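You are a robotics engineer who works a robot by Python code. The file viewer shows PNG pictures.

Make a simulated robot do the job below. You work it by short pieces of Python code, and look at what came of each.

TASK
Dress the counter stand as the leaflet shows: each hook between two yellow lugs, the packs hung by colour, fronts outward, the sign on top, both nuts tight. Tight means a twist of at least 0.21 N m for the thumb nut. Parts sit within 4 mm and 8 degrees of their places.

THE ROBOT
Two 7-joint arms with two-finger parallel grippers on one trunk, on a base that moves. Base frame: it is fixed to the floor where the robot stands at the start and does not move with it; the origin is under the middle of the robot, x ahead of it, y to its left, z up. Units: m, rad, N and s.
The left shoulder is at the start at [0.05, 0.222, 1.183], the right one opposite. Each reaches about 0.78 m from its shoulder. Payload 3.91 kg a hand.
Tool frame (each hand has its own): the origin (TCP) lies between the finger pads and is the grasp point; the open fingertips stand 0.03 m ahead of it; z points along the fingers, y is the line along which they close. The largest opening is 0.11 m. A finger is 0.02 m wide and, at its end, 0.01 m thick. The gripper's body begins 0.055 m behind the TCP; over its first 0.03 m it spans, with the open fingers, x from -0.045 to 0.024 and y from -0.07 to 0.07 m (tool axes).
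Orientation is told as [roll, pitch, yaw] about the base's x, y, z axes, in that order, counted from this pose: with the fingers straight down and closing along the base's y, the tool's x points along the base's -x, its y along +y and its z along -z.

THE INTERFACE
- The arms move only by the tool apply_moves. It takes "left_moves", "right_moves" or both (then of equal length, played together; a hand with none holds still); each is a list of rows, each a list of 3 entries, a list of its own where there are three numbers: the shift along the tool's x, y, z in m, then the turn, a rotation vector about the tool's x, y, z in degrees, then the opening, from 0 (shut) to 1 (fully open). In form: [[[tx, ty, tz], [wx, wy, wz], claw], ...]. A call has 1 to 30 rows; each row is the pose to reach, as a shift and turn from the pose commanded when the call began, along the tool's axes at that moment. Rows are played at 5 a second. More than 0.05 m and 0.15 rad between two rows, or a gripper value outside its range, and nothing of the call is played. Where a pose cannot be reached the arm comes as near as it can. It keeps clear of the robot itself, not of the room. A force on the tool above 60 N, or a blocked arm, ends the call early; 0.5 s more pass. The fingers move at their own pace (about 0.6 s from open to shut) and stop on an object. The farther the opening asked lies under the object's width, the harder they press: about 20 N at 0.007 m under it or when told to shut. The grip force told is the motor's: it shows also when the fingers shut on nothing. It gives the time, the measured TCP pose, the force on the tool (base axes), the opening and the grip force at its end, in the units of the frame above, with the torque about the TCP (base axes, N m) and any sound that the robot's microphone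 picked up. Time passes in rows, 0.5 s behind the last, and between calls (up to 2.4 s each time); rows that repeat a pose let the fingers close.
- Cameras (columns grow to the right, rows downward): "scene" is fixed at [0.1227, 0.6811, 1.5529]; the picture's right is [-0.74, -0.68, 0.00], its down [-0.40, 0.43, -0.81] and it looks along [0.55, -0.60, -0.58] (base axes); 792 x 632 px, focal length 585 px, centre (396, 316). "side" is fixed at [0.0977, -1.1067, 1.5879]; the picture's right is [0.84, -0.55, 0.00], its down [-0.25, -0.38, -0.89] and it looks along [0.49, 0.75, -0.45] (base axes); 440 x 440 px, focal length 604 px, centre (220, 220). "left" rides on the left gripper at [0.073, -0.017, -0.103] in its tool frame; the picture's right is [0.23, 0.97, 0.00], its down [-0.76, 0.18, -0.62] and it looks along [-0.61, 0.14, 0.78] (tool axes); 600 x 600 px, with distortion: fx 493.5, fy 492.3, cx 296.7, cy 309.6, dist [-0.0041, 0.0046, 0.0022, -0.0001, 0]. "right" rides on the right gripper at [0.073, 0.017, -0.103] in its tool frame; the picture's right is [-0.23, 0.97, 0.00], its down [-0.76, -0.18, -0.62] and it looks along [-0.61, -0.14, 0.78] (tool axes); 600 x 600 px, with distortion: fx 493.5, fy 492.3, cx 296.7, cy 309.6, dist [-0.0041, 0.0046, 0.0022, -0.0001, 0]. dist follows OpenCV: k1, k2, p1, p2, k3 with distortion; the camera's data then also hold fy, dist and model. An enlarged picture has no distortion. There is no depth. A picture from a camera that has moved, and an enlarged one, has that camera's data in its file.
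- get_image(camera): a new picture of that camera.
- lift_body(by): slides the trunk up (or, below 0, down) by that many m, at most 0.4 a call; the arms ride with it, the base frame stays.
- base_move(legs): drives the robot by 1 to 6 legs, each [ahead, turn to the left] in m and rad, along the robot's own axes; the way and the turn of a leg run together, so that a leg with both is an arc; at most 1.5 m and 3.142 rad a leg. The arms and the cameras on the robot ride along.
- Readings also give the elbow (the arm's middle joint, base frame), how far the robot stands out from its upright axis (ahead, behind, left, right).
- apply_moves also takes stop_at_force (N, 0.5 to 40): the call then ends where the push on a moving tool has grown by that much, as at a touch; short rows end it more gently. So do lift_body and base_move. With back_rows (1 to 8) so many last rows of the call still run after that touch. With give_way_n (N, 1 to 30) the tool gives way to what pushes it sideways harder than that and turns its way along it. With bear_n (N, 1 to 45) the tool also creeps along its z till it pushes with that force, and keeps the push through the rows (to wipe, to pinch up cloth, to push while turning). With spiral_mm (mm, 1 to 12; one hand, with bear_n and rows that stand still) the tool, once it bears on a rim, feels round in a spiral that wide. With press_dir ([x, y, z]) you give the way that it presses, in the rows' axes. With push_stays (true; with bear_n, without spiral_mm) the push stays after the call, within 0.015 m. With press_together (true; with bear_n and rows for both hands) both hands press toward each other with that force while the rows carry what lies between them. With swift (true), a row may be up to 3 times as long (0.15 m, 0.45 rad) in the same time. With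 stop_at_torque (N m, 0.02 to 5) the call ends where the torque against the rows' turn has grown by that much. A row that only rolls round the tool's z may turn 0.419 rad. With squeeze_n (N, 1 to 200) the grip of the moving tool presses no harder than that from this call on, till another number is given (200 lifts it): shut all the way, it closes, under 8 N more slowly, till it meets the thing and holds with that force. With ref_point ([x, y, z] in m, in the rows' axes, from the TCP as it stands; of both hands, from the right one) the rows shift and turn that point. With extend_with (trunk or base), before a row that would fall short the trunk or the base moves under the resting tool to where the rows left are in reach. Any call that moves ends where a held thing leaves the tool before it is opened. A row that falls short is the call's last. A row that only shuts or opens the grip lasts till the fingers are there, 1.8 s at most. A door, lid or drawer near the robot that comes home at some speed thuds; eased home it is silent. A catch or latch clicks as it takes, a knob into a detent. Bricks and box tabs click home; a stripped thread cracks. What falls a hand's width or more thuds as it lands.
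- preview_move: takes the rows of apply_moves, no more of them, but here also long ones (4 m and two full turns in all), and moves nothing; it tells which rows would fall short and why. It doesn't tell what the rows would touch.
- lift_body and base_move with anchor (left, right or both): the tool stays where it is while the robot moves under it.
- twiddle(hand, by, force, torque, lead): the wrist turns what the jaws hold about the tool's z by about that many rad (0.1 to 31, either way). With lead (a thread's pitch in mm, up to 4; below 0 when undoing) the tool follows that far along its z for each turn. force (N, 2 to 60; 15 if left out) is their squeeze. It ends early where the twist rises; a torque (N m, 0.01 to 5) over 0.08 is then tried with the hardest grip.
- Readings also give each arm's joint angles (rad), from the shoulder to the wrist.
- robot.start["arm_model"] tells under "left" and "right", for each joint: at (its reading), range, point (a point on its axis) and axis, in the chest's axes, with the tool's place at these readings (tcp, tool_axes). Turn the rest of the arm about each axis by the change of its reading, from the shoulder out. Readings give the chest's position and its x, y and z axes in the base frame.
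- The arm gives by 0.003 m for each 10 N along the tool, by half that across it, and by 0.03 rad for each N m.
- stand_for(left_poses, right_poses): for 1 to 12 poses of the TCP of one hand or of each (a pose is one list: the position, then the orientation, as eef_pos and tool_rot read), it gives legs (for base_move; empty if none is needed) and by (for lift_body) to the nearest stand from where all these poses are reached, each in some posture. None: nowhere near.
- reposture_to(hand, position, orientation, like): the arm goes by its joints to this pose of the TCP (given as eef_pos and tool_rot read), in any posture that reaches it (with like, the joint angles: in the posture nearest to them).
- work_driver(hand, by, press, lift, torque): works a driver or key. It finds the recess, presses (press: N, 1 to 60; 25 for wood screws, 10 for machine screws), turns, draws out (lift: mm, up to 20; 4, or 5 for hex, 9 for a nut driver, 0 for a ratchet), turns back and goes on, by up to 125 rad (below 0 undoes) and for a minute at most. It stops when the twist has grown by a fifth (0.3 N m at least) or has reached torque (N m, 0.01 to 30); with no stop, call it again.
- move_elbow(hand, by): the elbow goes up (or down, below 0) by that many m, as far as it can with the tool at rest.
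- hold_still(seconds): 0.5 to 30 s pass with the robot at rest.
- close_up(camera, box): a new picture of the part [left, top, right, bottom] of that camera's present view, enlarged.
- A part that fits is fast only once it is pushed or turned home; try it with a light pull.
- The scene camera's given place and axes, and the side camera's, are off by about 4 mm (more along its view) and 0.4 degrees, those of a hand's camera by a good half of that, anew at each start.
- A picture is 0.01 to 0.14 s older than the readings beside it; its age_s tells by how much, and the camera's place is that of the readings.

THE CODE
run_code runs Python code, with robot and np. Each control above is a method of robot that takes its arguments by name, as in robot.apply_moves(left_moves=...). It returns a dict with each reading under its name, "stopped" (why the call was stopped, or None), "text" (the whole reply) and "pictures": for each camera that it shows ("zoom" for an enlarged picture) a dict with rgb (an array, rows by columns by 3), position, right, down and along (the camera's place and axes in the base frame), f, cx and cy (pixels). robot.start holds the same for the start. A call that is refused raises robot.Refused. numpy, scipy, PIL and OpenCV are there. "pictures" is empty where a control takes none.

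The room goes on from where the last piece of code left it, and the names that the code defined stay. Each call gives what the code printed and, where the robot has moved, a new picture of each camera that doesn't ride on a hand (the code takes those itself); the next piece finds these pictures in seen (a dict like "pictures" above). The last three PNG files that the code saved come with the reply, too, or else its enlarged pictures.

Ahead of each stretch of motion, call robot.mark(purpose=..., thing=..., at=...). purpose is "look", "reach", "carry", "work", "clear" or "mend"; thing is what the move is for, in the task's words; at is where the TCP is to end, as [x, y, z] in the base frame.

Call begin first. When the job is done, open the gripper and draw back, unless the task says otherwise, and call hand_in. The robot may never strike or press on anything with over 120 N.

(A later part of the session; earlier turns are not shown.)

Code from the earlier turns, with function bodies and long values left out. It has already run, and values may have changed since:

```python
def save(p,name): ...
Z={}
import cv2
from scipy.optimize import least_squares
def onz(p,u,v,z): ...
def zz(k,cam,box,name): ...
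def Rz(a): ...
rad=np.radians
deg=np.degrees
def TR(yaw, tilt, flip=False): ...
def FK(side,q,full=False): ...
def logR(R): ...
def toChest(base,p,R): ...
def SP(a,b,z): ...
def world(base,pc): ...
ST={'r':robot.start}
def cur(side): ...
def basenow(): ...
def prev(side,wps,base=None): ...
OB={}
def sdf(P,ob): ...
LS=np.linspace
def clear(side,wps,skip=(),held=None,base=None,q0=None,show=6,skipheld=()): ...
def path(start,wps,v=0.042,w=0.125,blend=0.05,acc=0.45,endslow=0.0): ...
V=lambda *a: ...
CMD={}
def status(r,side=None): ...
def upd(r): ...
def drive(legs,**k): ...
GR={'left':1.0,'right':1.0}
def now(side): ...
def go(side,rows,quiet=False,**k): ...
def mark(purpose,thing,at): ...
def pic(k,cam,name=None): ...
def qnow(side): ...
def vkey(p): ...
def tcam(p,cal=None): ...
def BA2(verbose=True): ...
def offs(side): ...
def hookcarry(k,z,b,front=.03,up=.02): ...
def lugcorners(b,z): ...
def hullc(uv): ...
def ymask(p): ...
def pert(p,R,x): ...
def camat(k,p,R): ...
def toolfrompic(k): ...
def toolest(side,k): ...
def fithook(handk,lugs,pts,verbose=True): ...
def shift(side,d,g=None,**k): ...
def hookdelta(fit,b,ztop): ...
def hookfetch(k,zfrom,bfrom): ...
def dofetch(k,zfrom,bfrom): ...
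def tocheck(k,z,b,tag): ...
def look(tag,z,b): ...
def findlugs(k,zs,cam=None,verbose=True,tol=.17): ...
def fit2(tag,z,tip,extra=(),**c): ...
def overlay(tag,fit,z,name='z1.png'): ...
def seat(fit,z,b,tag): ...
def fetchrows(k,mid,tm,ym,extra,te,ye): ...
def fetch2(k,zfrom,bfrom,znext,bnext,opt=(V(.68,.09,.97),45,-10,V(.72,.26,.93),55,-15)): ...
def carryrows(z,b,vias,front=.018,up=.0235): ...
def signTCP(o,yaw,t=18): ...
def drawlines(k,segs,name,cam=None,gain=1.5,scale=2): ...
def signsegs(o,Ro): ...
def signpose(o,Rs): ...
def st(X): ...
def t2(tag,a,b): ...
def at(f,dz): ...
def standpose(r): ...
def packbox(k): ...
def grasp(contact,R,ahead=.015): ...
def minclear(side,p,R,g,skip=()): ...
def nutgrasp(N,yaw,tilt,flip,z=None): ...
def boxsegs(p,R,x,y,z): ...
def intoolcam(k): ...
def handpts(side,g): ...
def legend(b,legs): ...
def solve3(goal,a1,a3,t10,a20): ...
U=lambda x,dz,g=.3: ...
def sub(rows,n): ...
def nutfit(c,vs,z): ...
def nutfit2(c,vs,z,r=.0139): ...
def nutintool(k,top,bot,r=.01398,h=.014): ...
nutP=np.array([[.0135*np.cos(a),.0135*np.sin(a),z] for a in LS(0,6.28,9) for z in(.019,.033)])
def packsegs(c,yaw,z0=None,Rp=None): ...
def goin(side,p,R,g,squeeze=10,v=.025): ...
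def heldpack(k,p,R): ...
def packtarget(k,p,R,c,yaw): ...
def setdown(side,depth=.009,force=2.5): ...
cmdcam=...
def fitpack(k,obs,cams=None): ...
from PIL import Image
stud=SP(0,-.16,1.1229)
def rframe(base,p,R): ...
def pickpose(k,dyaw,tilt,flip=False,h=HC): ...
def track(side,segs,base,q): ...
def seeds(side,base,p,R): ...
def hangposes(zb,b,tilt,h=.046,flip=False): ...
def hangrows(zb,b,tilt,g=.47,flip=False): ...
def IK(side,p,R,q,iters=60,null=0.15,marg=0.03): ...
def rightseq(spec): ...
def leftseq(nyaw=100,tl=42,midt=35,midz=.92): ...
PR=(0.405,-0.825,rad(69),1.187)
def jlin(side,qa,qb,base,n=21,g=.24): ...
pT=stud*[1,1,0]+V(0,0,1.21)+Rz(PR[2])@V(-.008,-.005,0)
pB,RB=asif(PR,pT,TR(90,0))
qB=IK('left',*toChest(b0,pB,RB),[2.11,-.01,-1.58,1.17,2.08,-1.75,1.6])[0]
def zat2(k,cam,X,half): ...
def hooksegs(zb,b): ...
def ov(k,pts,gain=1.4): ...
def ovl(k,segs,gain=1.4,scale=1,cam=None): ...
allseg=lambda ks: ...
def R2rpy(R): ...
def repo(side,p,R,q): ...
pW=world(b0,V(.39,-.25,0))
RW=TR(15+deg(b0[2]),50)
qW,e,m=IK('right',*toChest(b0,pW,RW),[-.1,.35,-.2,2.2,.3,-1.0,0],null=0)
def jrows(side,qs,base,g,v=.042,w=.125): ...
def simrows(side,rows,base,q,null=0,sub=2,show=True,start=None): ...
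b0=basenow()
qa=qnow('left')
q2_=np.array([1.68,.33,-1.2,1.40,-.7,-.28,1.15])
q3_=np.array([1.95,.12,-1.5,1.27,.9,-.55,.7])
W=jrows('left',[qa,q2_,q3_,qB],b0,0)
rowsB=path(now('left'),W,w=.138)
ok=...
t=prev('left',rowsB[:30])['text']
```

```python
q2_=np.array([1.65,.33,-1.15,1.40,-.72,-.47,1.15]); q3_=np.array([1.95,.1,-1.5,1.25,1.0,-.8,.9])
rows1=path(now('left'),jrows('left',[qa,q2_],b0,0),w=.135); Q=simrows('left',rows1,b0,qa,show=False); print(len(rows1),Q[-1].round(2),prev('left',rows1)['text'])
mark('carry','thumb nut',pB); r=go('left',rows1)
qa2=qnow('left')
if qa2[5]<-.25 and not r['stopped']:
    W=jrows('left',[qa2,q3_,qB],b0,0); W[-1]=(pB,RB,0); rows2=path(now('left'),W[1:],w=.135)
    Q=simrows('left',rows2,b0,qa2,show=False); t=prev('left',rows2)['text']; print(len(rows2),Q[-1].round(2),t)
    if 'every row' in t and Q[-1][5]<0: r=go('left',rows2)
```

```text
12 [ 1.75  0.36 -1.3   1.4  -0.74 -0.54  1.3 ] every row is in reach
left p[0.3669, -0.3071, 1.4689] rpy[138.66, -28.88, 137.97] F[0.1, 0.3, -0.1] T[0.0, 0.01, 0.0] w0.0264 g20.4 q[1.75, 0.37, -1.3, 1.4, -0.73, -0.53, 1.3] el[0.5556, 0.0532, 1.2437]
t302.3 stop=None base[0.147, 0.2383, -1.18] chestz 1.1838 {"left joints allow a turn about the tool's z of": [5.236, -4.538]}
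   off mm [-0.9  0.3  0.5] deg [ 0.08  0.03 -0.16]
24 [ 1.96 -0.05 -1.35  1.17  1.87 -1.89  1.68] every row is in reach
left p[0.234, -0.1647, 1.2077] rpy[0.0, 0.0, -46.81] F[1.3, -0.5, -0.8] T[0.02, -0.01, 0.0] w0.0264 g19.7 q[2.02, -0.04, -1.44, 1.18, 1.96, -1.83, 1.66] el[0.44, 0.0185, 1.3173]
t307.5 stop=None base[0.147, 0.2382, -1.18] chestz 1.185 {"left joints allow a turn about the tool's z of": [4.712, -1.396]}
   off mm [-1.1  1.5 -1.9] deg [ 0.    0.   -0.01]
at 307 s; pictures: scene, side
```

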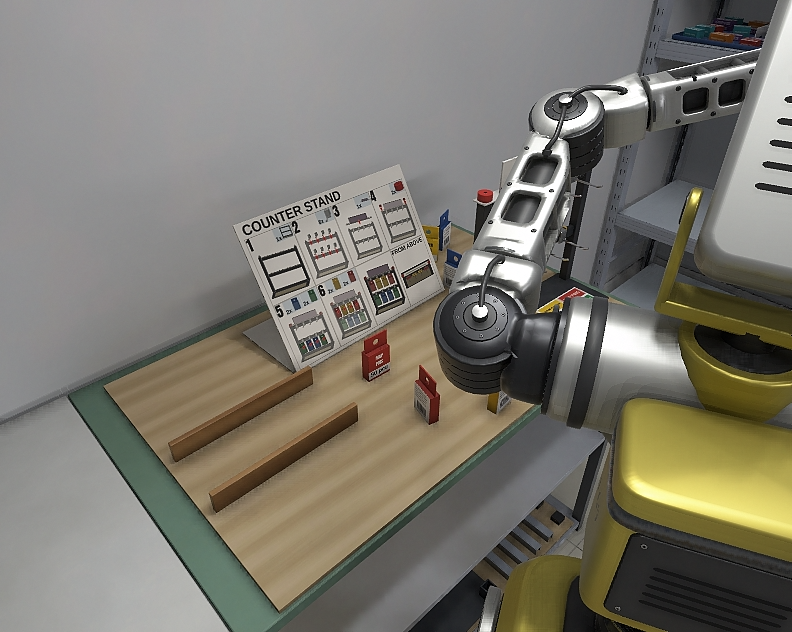

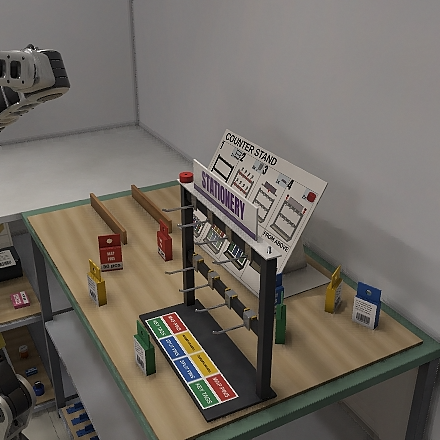

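```python
b0=basenow(); done=False
for q_ in([-.1,.55,.05,2.2,.5,-1.15,.05],[-.1,.55,.05,2.1,.3,-.8,-.3],[0,.6,0,2.0,0,-.6,-1.0],[-.1,.6,0,2.1,-.4,-.5,-1.5]):
    q_=np.array(q_); t_,R_,pts,_=FK('right',q_,True); W,dev,sink,E=jlin('right',qnow('right'),q_,b0)
    print(q_,'TCP',t_.round(2),'dir',R_[:,2].round(2),'x',R_[:,0].round(2),'elbow',pts[3].round(2),'dev',dev,sink)
q_=np.array([-.2,.5,.05,2.35,.5,-1.2,.05]); t_,R_=FK('right',q_); print(t_)
try:
    mark('reach','green pack behind the stand',world(b0,t_)); r=repo('right',world(b0,t_),Rz(b0[2])@R_,q_)
except robot.Refused as e: print('refused',e)
```

```text
[-0.1   0.55  0.05  2.2   0.5  -1.15  0.05] TCP [ 0.45 -0.28 -0.26] dir [ 0.76  0.13 -0.63] x [-0.61 -0.19 -0.77] elbow [ 0.04 -0.38 -0.25] dev 0.145 0.0
[-0.1   0.55  0.05  2.1   0.3  -0.8  -0.3 ] TCP [ 0.49 -0.32 -0.24] dir [ 0.92  0.01 -0.38] x [-0.31 -0.57 -0.76] elbow [ 0.04 -0.38 -0.25] dev 0.124 0.0
[ 0.   0.6  0.   2.   0.  -0.6 -1. ] TCP [ 0.53 -0.35 -0.19] dir [ 0.99 -0.1  -0.14] x [-0.09 -1.    0.04] elbow [ 0.07 -0.39 -0.25] dev 0.108 0.0
[-0.1  0.6  0.   2.1 -0.4 -0.5 -1.5] TCP [ 0.5  -0.34 -0.16] dir [ 0.99 -0.12  0.06] x [-0.12 -0.63  0.77] elbow [ 0.05 -0.39 -0.25] dev 0.077 0.0
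[ 0.4069 -0.2474 -0.2577]
right p[0.0712, -0.2298, 0.9271] rpy[-2.75, -50.13, -49.33] F[-0.1, 0.2, 0.5] T[-0.05, 0.01, -0.02] w0.1099 g0.1 q[-0.21, 0.56, 0.02, 2.35, 0.5, -1.17, 0.11] el[-0.1994, 0.0796, 0.9363]
t311.7 stop=None base[0.147, 0.2382, -1.18] chestz 1.1854 
   off mm [ 0.4  0.3 -0.2] [0.457, 0.293, 0.293, 0.449]
at 312 s; pictures: scene, side
```

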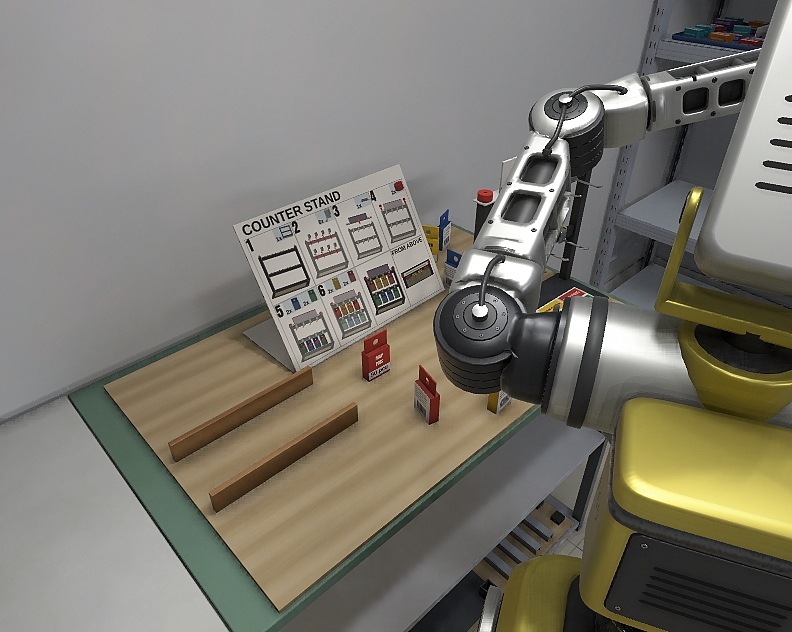

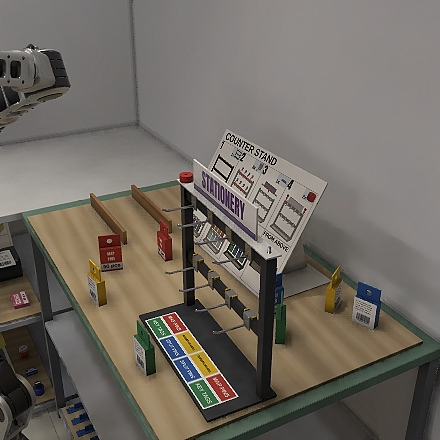

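```python
def robotparts(held={}):
    b=basenow(); out={}
    for side in('left','right'):
        p_,R_=cur(side); g_=ST['r'][side+'_gripper_width']/.11; pc,Rc=toChest(b,p_,R_)
        for k,(P_,r_) in handpts(side,g_).items(): out[side[0]+'.'+k]=(P_@Rc.T+pc,r_)
        if side in held: out[side[0]+'.held']=(held[side]@Rc.T+pc,0)
        pts=FK(side,qnow(side),True)[2]; out[side[0]+'.upper']=(LS(pts[1],pts[3],6),.065); out[side[0]+'.fore']=(LS(pts[3],pts[5],8),.055); out[side[0]+'.elbow']=(pts[3:4],.075)
    out['base']=(V([0,0,-.5]),.293); return out
def driveclear(legs,held={},show=6,skip=()):
    b=basenow(); e,tr=legend(ST['r']['robot x, y, heading'],legs); parts=robotparts(held); out={}
    for i,(x,y,h) in enumerate(tr):
        for k,(P_,r_) in parts.items():
            W_=world((x,y,h,b[3]),P_)
            for n,ob in OB.items():
                if n in skip or (k=='base' and n not in('table','wall','shelf','counter')): continue
                d=sdf(W_,ob).min()-r_
                if (k,n) not in out or d<out[(k,n)][0]: out[(k,n)]=(d,i)
    L=sorted(out.items(),key=lambda x:x[1][0]); print('end',e[:2].round(3),round(deg(e[2]),1),', '.join('%s-%s %.0f@%d'%(k[0],k[1],1000*v[0],v[1]) for k,v in L[:show]))
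    print('   room:',', '.join('%s-%s %.0f@%d'%(k[0],k[1],1000*v[0],v[1]) for k,v in [x for x in L if x[0][1] in('wall','shelf','table','counter')][:5]))
b=ST['r']['robot x, y, heading']; goal=V(PR[0],PR[1],PR[2])
for h1,Rr in((-96.5,.30),(-97.5,.31),(-98,.30)):
    def mk(v): return [[0,rad(h1)-b[2]],[v[0],0],[Rr*v[1],v[1]],[.04,goal[2]-rad(h1)-v[1]]]
    s=least_squares(lambda v:(legend(b,mk(v))[0]-goal)[:2],[.7,1.6]); legs=mk(s.x); print(np.round(legs,3).tolist(),s.fun.round(4))
    driveclear(legs,{'left':nutP})
    tr=legend(b,legs)[1]; print('   corner dist',np.hypot(tr[:,0]-.405,tr[:,1]+.482).min().round(3))
```

```text
[[0.0, -0.504], [0.756, 0.0], [0.52, 1.733], [0.04, 1.156]] [ 0. -0.]
end [ 0.405 -0.825] 69.0 base-table 17@0, l.held-sign 37@39, l.finger-sign 42@39, r.finger-wall 49@33, l.held-studR 52@39, l.finger-studR 55@39
   room: base-table 17@0, r.finger-wall 49@33, base-counter 57@0, r.finger-table 89@39, r.body-wall 89@34
   corner dist 0.338
[[0.0, -0.522], [0.741, 0.0], [0.544, 1.755], [0.04, 1.151]] [-0.  0.]
end [ 0.405 -0.825] 69.0 base-table 17@0, l.held-sign 37@39, l.finger-sign 42@39, r.finger-wall 49@33, l.held-studR 52@39, l.finger-studR 55@39
   room: base-table 17@0, r.finger-wall 49@33, base-counter 57@0, r.finger-table 89@39, r.body-wall 89@34
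   corner dist 0.343
[[0.0, -0.53], [0.754, 0.0], [0.549, 1.828], [0.04, 1.086]] [-0.  0.]
end [ 0.405 -0.825] 69.0 base-table 17@0, l.held-sign 37@39, l.finger-sign 42@39, r.finger-wall 49@33, l.held-studR 52@39, l.finger-studR 55@39
   room: base-table 17@0, r.finger-wall 49@33, base-counter 57@0, r.finger-table 89@39, r.body-wall 90@34
   corner dist 0.343
at 312 s; pictures: none, as the robot has not moved
```

```python
h1,Rr=-97.5,.31
s=least_squares(lambda v:(legend(b,mk(v))[0]-goal)[:2],[.7,1.6]); legs=mk(s.x)
mark('carry','thumb nut',pT)
r=drive(legs[:3]); print(legend(b,legs[:3])[0]); print(r['text'][-400:])
```

```text
left p[0.7793, -0.8675, 1.2094] rpy[0.0, -0.11, 24.52] F[-0.9, 0.3, -0.1] T[0.0, 0.01, 0.0] w0.0264 g19.9 q[2.02, -0.04, -1.44, 1.18, 1.95, -1.83, 1.66] el[0.668, -0.6146, 1.3177]
right p[0.7865, -1.044, 0.9267] rpy[-3.04, -50.02, 22.17] F[-0.6, -0.3, -0.6] T[0.03, -0.01, 0.0] w0.1099 g0.0 q[-0.2, 0.56, 0.02, 2.35, 0.49, -1.17, 0.11] el[0.4065, -1.1995, 0.9338]
t321.7 stop=None base[0.3646, -0.8241, 0.062] chestz 1.1859 {'cut short': 'leg 3'}
[0.457, 0.293, 0.293, 0.448]
[ 0.3744 -0.8473  0.0529]
rce: 0.0
right_joint angles: [-0.204, 0.559, 0.016, 2.351, 0.49, -1.166, 0.11]
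right_elbow: [0.4065, -1.1995, 0.9338]
trunk travel left (down, up): [-0.428, 0.055]
robot x, y, heading: [0.3646, -0.8241, 0.062]
stands out: [0.457, 0.293, 0.293, 0.448]
chest position: [0.3659, -0.8224, 1.1859]
chest axes: [[0.9981, 0.0615, -0.0001], [-0.0615, 0.9981, -0.0001], [0.0001, 0.0001, 1.0]]
cut short: leg 3
at 322 s; pictures: scene, side
```

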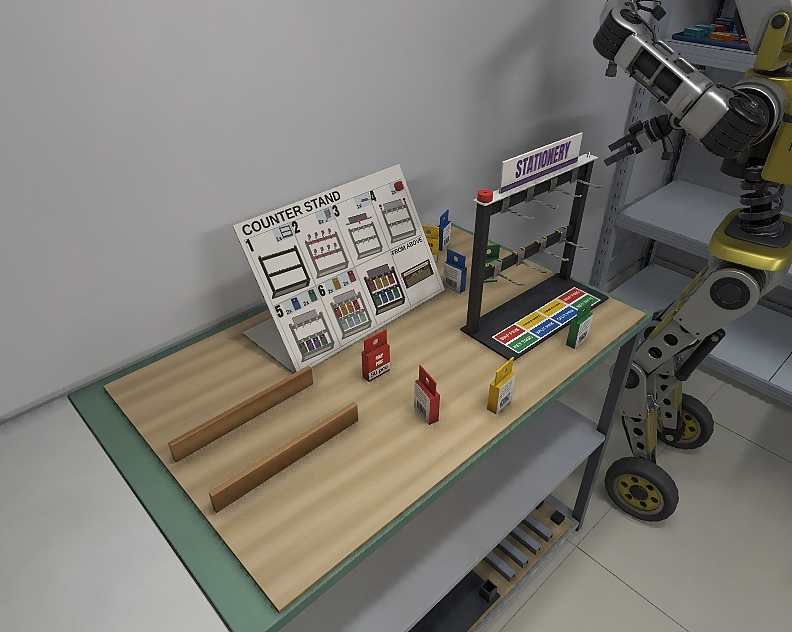

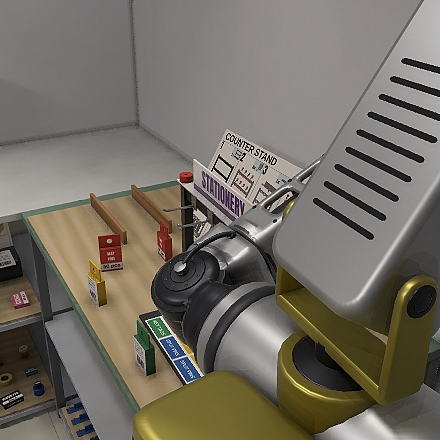

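```python
print(r['text'])
zz('w','scene',[560,330,792,560],'wheels.png')
print(legs)
```

```text
clock: 321.7
left_eef_pos: [0.7793, -0.8675, 1.2094]
left_tool_rot: [0.0, -0.002, 0.428]
left_ft_force: [-0.9, 0.3, -0.1]
left_wrist_torque: [0.0, 0.01, 0.0]
left_gripper_width: 0.0264
left_gripper_force: 19.9
left_joint angles: [2.021, -0.04, -1.443, 1.175, 1.953, -1.831, 1.66]
left_elbow: [0.668, -0.6146, 1.3177]
right_eef_pos: [0.7865, -1.044, 0.9267]
right_tool_rot: [-0.053, -0.873, 0.387]
right_ft_force: [-0.6, -0.3, -0.6]
right_wrist_torque: [0.03, -0.01, 0.0]
right_gripper_width: 0.1099
right_gripper_force: 0.0
right_joint angles: [-0.204, 0.559, 0.016, 2.351, 0.49, -1.166, 0.11]
right_elbow: [0.4065, -1.1995, 0.9338]
trunk travel left (down, up): [-0.428, 0.055]
robot x, y, heading: [0.3646, -0.8241, 0.062]
stands out: [0.457, 0.293, 0.293, 0.448]
chest position: [0.3659, -0.8224, 1.1859]
chest axes: [[0.9981, 0.0615, -0.0001], [-0.0615, 0.9981, -0.0001], [0.0001, 0.0001, 1.0]]
cut short: leg 3
[[0, np.float64(-0.5216960206944714)], [np.float64(0.7413170479270241), 0], [np.float64(0.5439174796301157), np.float64(1.754572514935857)], [0.04, np.float64(1.1514006896347015)]]
at 322 s; pictures: wheels.png
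```

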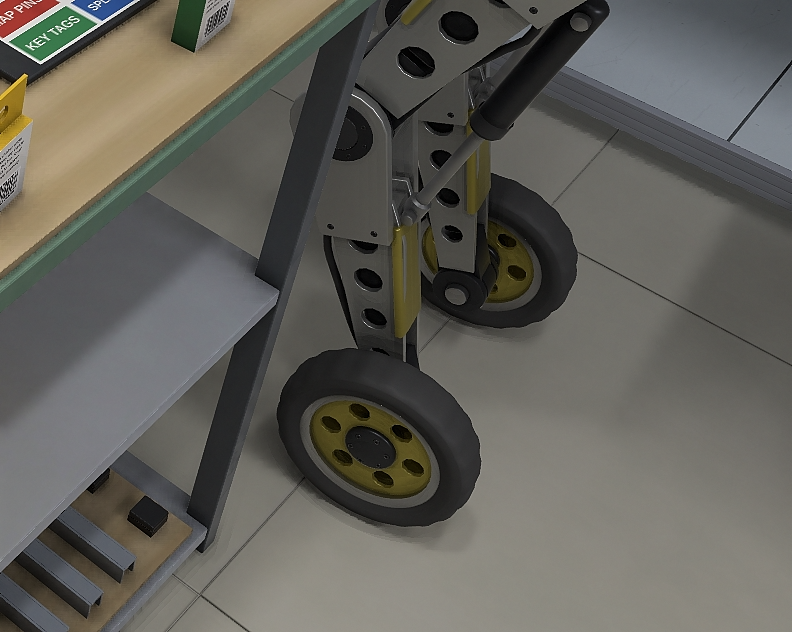

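```python
b=ST['r']['robot x, y, heading']; legs=[[.041,0],[0,rad(68.5)-b[2]]]
driveclear(legs,{'left':nutP})
r=drive(legs); print(st(cur('left')[0]))
pic('l','left'); Image.fromarray(np.clip(Z['l']['rgb']*1.6,0,255).astype(np.uint8)).resize((900,900)).save('l.png')
```

```text
end [ 0.406 -0.822] 68.5 base-table 33@9, l.held-sign 34@19, r.finger-wall 35@13, l.finger-sign 40@19, l.held-studR 53@19, l.finger-studR 57@19
   room: base-table 33@9, r.finger-wall 35@13, r.body-wall 79@14, r.finger-table 88@19, l.wrist-wall 110@9
left p[0.6185, -0.4635, 1.2093] rpy[-0.06, -0.11, 89.9] F[0.1, 0.3, 0.6] T[0.02, -0.02, -0.03] w0.0264 g20.1 q[2.02, -0.04, -1.44, 1.18, 1.95, -1.83, 1.66] el[0.3406, -0.46, 1.3168]
right p[0.7823, -0.5299, 0.9261] rpy[-2.92, -50.08, 87.66] F[0.1, -0.9, -0.2] T[-0.03, -0.01, -0.01] w0.1099 g0.0 q[-0.2, 0.56, 0.02, 2.35, 0.49, -1.17, 0.11] el[0.7675, -0.9396, 0.9334]
t325.5 stop=None base[0.4045, -0.8176, 1.207] chestz 1.186 
[0.457, 0.293, 0.293, 0.449]
[   2.8 -165.  1209.3]
at 325 s; pictures: scene, side, l.png
```

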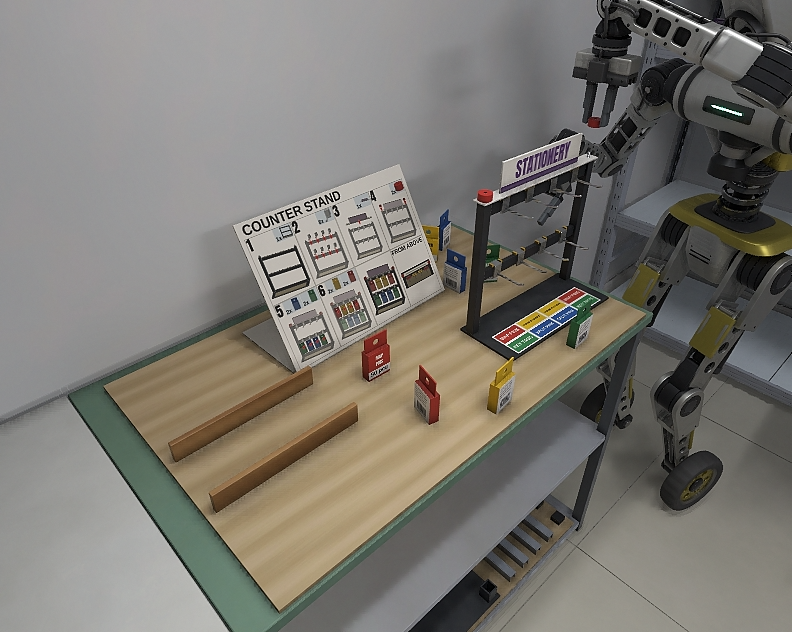

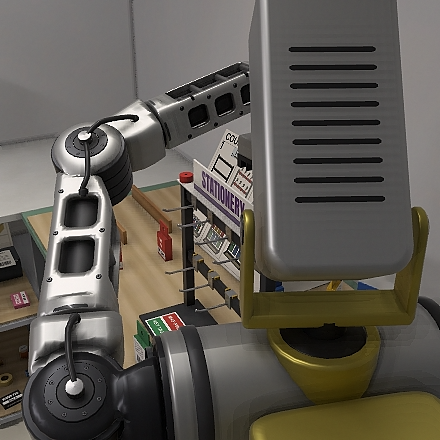

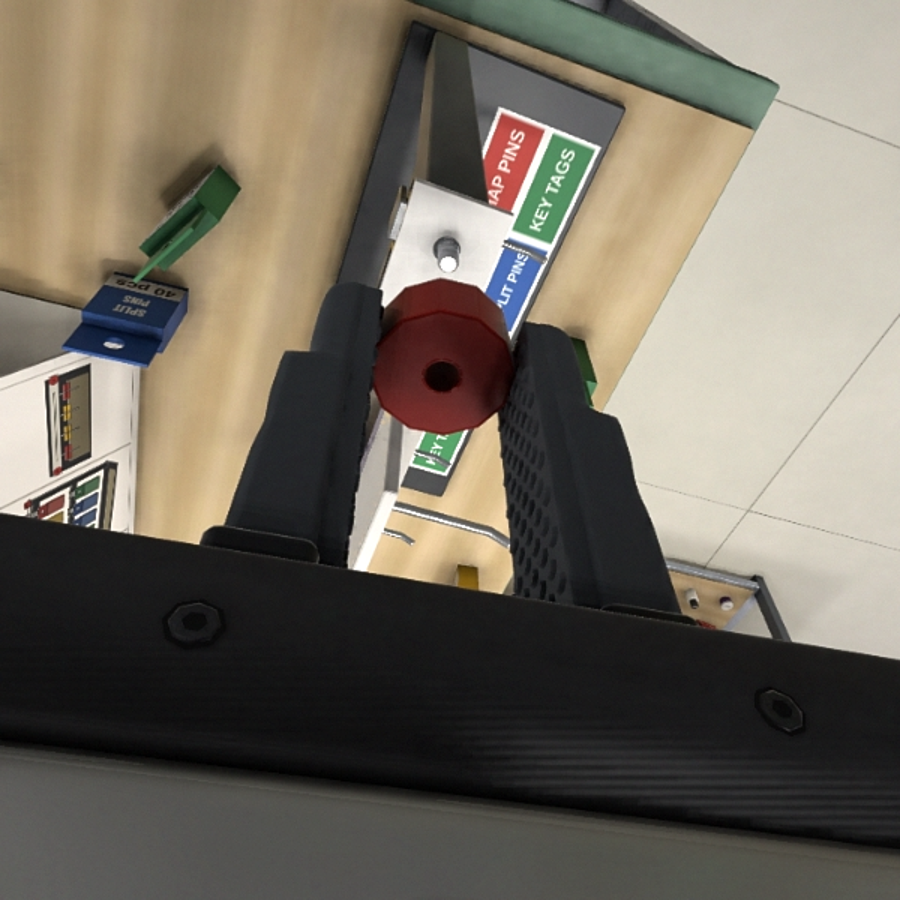

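```python
def circ(c,r,R=np.eye(3),n=25): return [c+R@V(r*np.cos(t),r*np.sin(t),0) for t in LS(0,2*np.pi,n)]
p,R=cur('left')
zz('ls','left',[240,110,360,300],'/tmp/a.png')
segs=[circ(stud,.003),circ(p+R@V(-.0003,0,.0194),.0139,R),circ(p+R@V(-.0003,0,.0332),.0139,R)]
a=ovl('ls',segs,cam=cmdcam('ls'),gain=1.3)
zat2('ss','scene',stud+V(0,0,.035),26); b_=ovl('ss',segs,gain=1.1)
h=max(a.shape[0],b_.shape[0]); Image.fromarray(np.hstack([np.pad(i,((0,h-i.shape[0]),(0,0),(0,0))) for i in(a,b_)])).save('m.png'); print(a.shape,b_.shape)
```

```text
(600, 600, 3) (632, 792, 3)
at 325 s; pictures: a.png, _o.png, m.png
```

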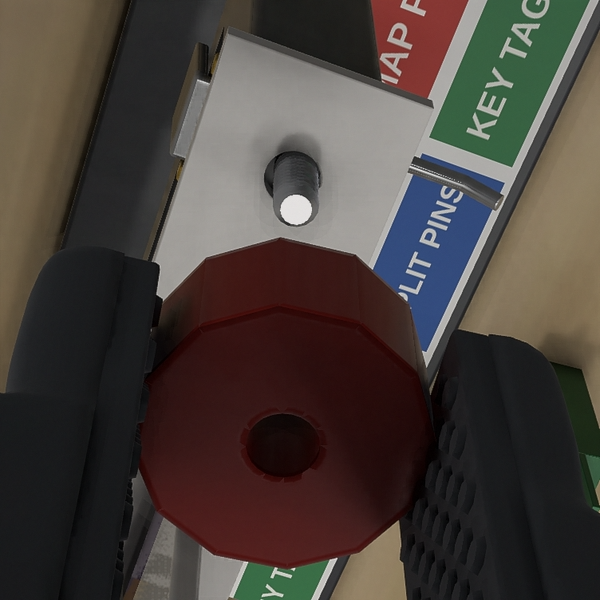

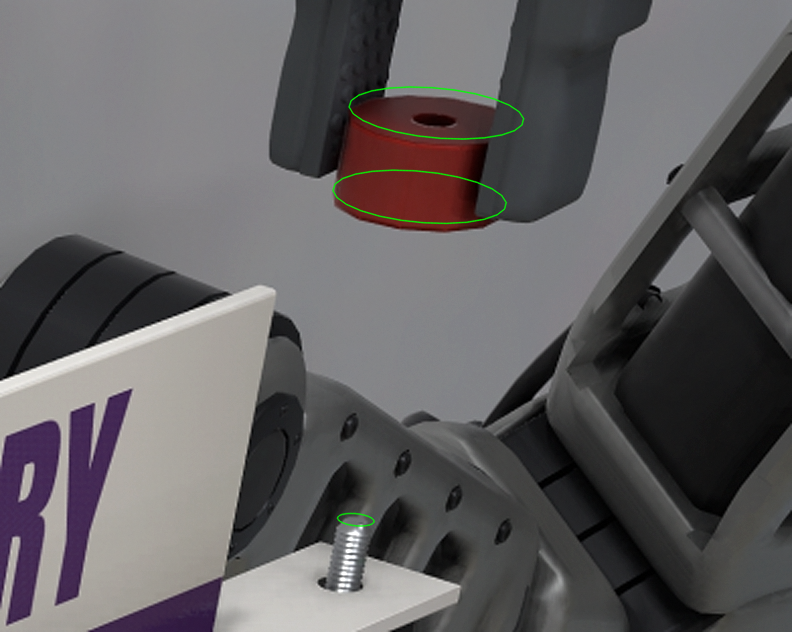

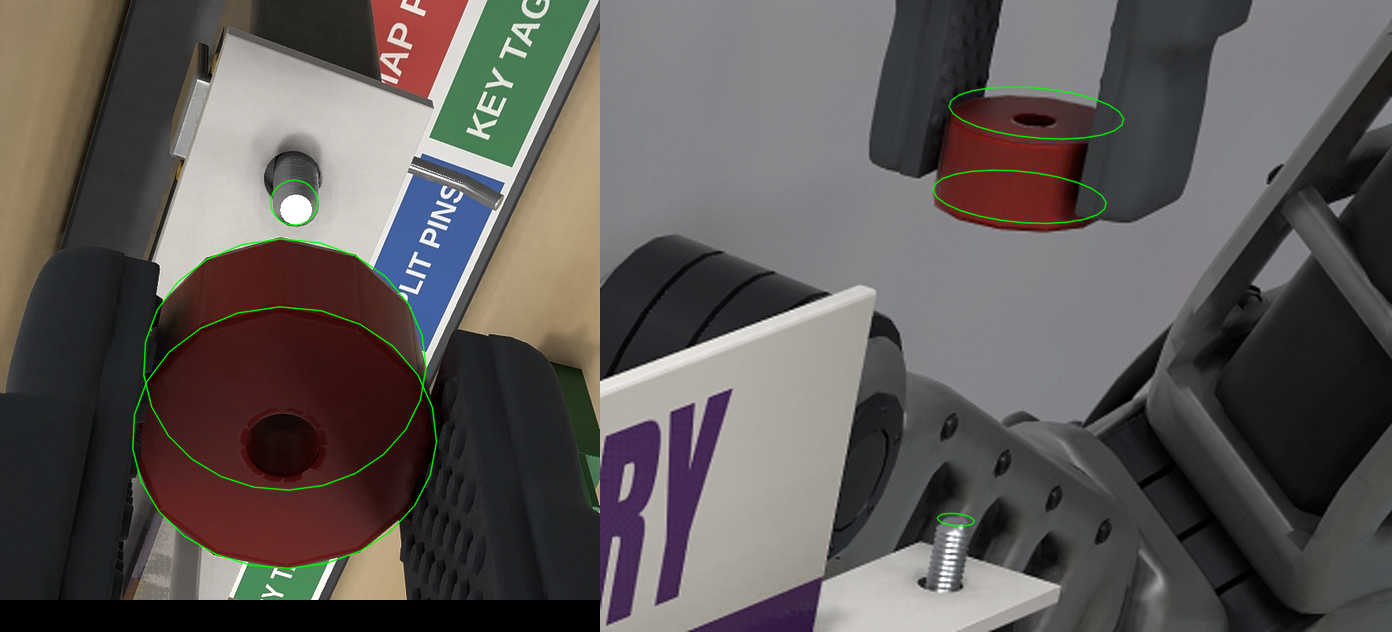

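```python
p,R=cur('left'); pt=p+V(0,0,-.0011)
X=onz(camat('ls',pt,R),295.5,209.5,1.1229); print('stud',X,st(X))
Rn=TR(90,0); tgt=X+V(0,0,.004+.0332)-Rn@V(-.0003,0,0)+(p-pt)
mark('carry','thumb nut',tgt-V(0,0,.012))
rows=path(now('left'),[(tgt+V(0,0,.02),Rn,0,.01),(tgt,Rn,0)],v=.02,endslow=.4); clear('left',rows,held=nutP,show=3)
r=go('left',rows)
p,R,_=now('left'); segs=[circ(X,.003),circ(p+V(0,0,-.0011)+R@V(-.0003,0,.0194),.0139,R),circ(p+V(0,0,-.0011)+R@V(-.0003,0,.0332),.0139,R)]
zat2('ss','scene',stud+V(0,0,.008),18); zz('ls','left',[200,100,400,300],'/tmp/a.png')
a=ovl('ls',segs+[[SP(-.014,-.175,1.1115),SP(.014,-.175,1.1115)]],cam=camat('ls',p+V(0,0,-.0011),R),gain=1.3); b_=ovl('ss',segs,gain=1.1)
def side_by(ims,name):
    h=max(i.shape[0] for i in ims); Image.fromarray(np.hstack([np.pad(i,((0,h-i.shape[0]),(0,0),(0,0))) for i in ims])).save(name)
import os
for f in('/tmp/a.png','/tmp/_o.png'): os.remove(f)
side_by([a,b_],'m.png')
```

```text
stud [ 0.6161 -0.4579  1.1229] [  -0.3 -159.7 1122.9]
  n=6 clear: finger-studR 8@5, held-studR 11@5, held-strip 17@5
left p[0.6176, -0.4586, 1.1606] rpy[-0.06, -0.23, 89.9] F[0.0, -0.1, 0.0] T[0.05, 0.0, -0.03] w0.0264 g19.8 q[1.93, 0.0, -1.48, 1.29, 1.9, -1.75, 1.7] el[0.3346, -0.4398, 1.2938]
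t327.0 stop=None base[0.4045, -0.8175, 1.207] chestz 1.186 {"left joints allow a turn about the tool's z of": [4.712, -1.396]}
   off mm [ 1.5 -0.4 -0.6] deg [ 0.23 -0.06 -0.1 ]
at 327 s; pictures: scene, side, m.png
```

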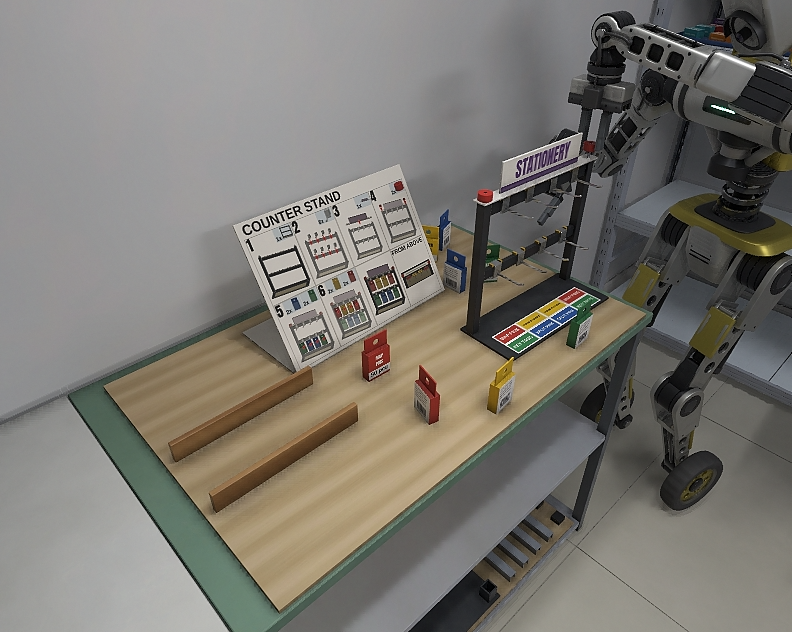

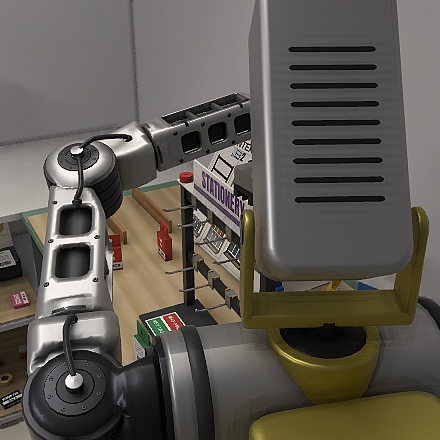

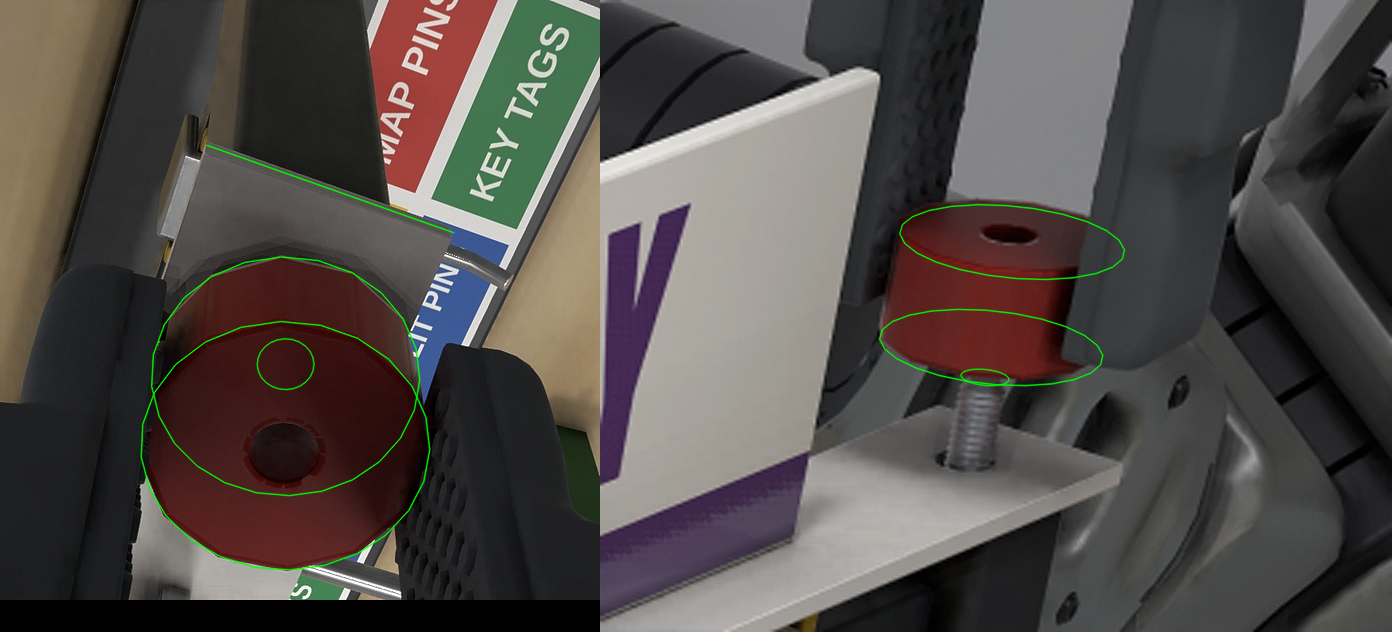

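```python
mark('carry','thumb nut',V(*now('left')[0][:2],1.148))
z0=cur('left')[0][2]; r=setdown('left',depth=.018,force=3.5); status(r,'left')
zat2('ss','scene',stud+V(0,0,.002),16); save(Z['ss'],'m.png')
```

```text
setdown drop 0.0118 stopped [0.9, -0.5, -0.1] w 0.0264 20.4
left p[0.6162, -0.4583, 1.1488] rpy[-0.17, -0.11, 89.9] F[0.9, -0.5, -0.1] T[-0.01, -0.06, 0.01] w0.0264 g20.4 q[1.91, 0.01, -1.49, 1.31, 1.88, -1.73, 1.71] el[0.332, -0.4366, 1.2869]
t329.6 stop=stopped in row 10 (left hand): the force on the tool changed by as much as was asked; the commanded pose now lies on the row's line, as far along as the tool got base[0.4045, -0.8175, 1.207] chestz 1.1859 {"left joints allow a turn about the tool's z of": [4.712, -1.745], 'stopped in row 10 (left hand)': "the force on the tool changed by as much as was asked; the commanded pose now lies on the row's line, as far along as the tool got"}
at 330 s; pictures: scene, side, m.png
```

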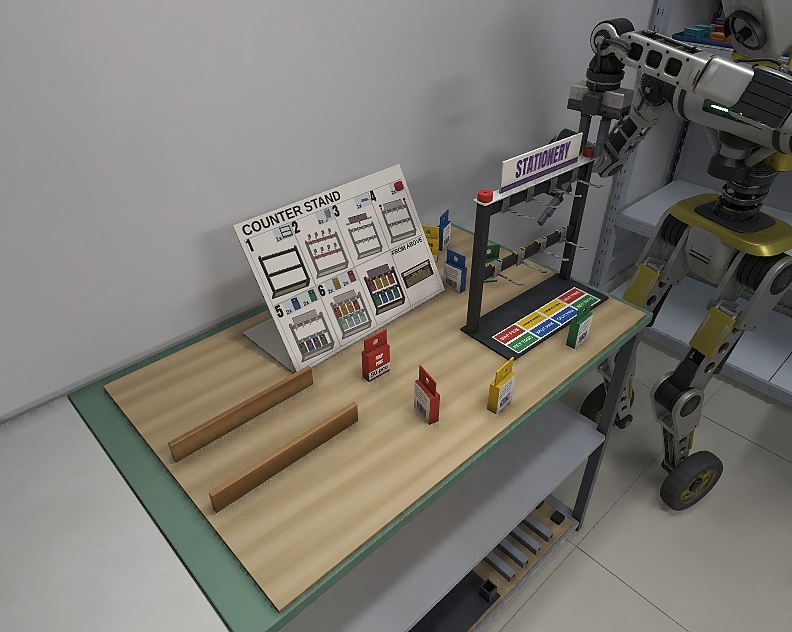

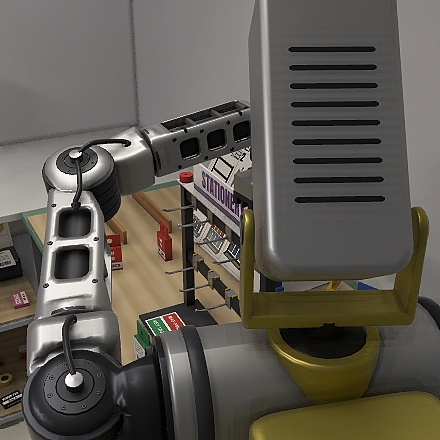

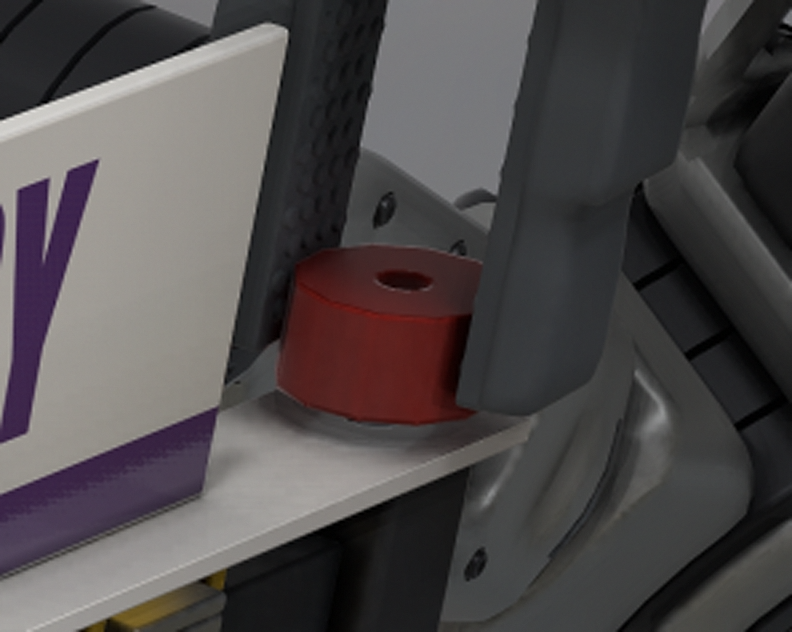

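```python
mark('work','thumb nut',V(*now('left')[0][:2],1.144))
r=robot.twiddle(hand='left',by=31,force=15,torque=0.3,lead=1.0); upd(r); CMD.pop('left',None); GR['left']=r['left_gripper_width']/.11; status(r,'left')
zat2('ss','scene',stud+V(0,0,.002),16); save(Z['ss'],'m.png')
```

```text
left p[0.6175, -0.4579, 1.1464] rpy[0.17, 0.29, -160.37] F[0.0, 0.5, -0.7] T[0.0, 0.01, -0.02] w0.0417 g0.1 q[1.63, -0.06, -1.12, 1.32, 1.52, -2.01, -2.62] el[0.3553, -0.4291, 1.2119]
t394.4 stop=None base[0.4045, -0.8175, 1.207] chestz 1.186 {'left_mean force': [0.04, 0.01, 0.1], 'right_mean force': [0.27, 0.1, -0.37], 'fingers rolled': 23.213, 'strokes': 8}
at 394 s; pictures: scene, side, m.png
```

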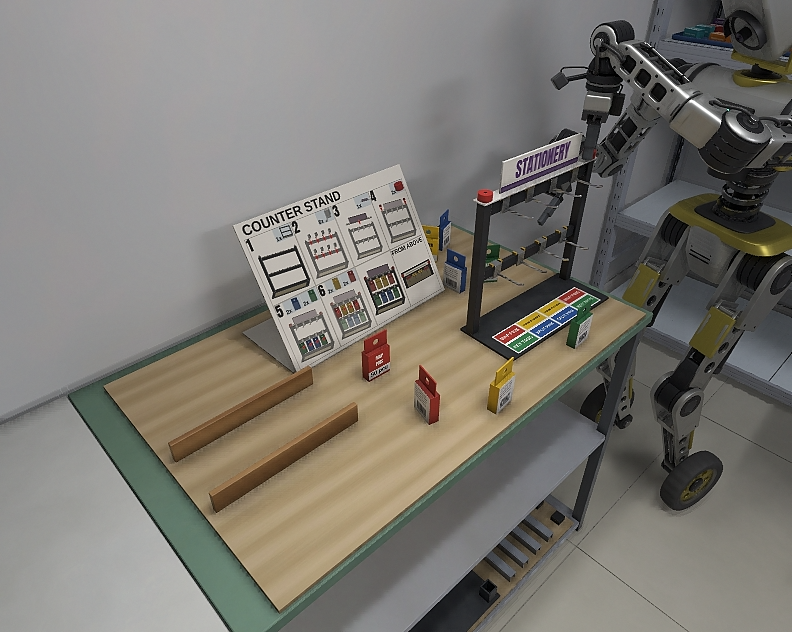

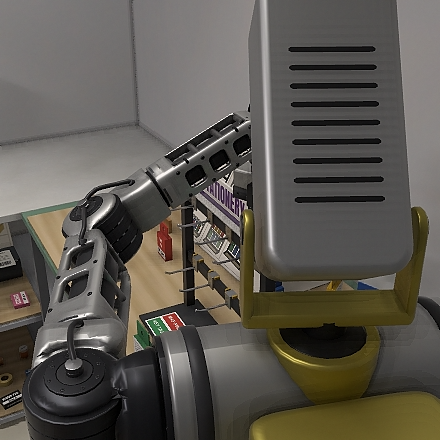

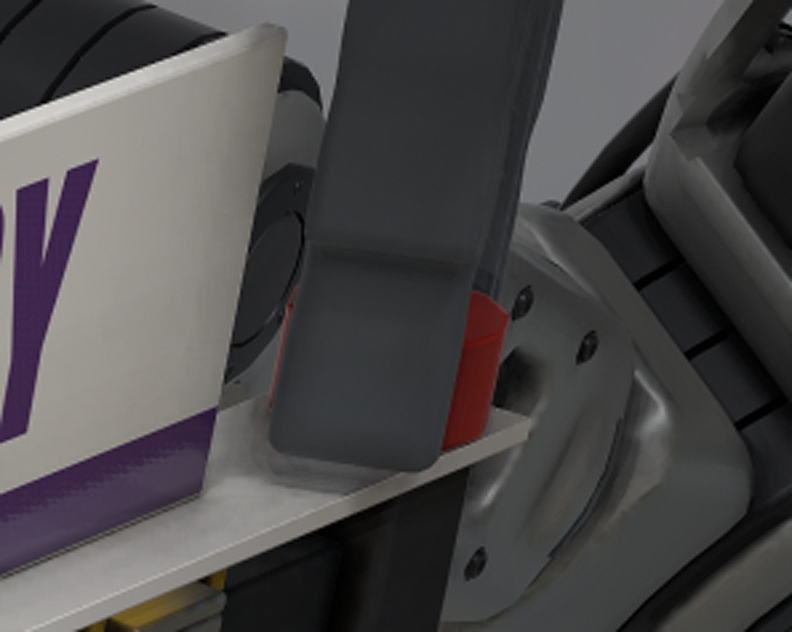

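```python
r=robot.twiddle(hand='left',by=31,force=15,torque=0.3,lead=1.0); upd(r); CMD.pop('left',None); GR['left']=r['left_gripper_width']/.11; status(r,'left')
zat2('ss','scene',stud+V(0,0,.002),16); save(Z['ss'],'m.png')
```

```text
left p[0.6174, -0.4581, 1.1467] rpy[-0.06, 0.0, -90.47] F[-0.4, -0.4, 0.3] T[-0.02, 0.01, 0.01] w0.0419 g0.0 q[1.62, -0.07, -1.11, 1.32, 1.5, -2.03, -1.4] el[0.3564, -0.4329, 1.2107]
t415.8 stop=it turns too hard, or the strokes slip, at about 0.27 N m base[0.4045, -0.8175, 1.207] chestz 1.186 {'left_mean force': [0.09, -0.13, -0.31], 'right_mean force': [0.08, 0.15, -0.16], 'fingers rolled': 1.885, 'strokes': 3}
at 416 s; pictures: scene, side, m.png
```

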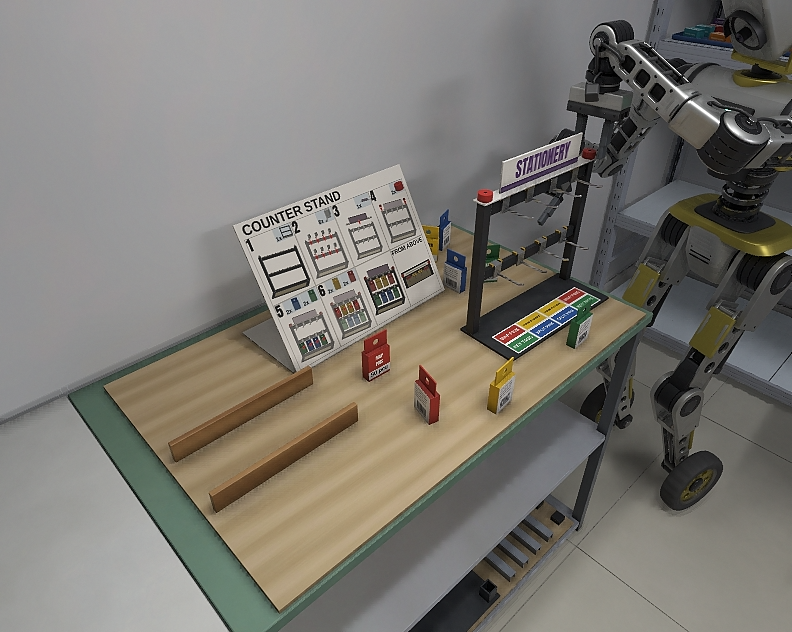

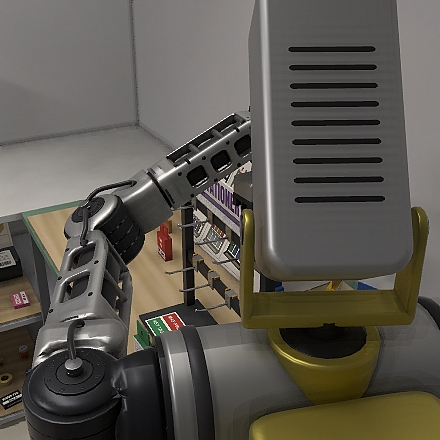

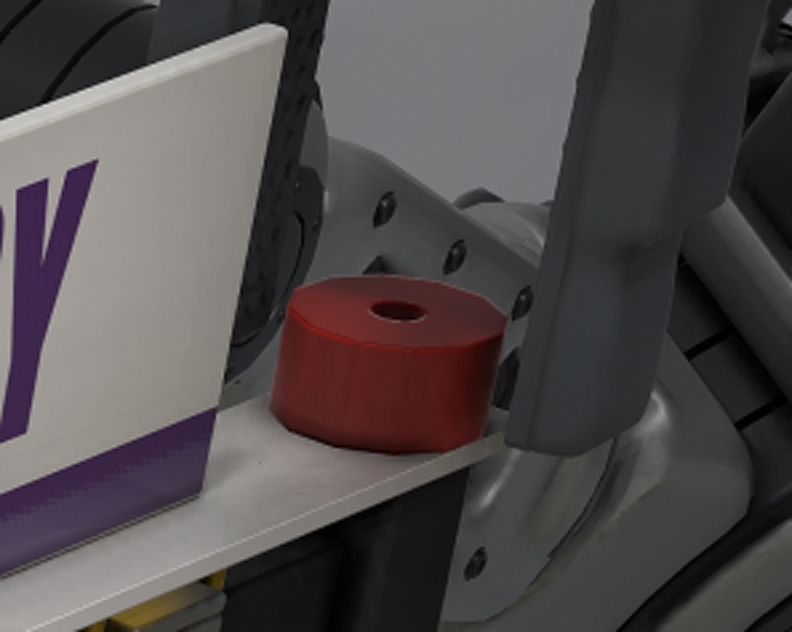

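```python
zz('ls','left',[210,140,390,320],'m0.png')
p,R=cur('left'); segs=[circ(p+R@V(0,0,.0215),.0139,R),circ(p+R@V(0,0,.0215),.0035,R),circ(p+R@V(0,0,.0353),.0139,R)]
drawlines('ls',segs,'m0.png',cam=cmdcam('ls'),gain=1.6,scale=2)
```

```text
at 416 s; pictures: m0.png
```

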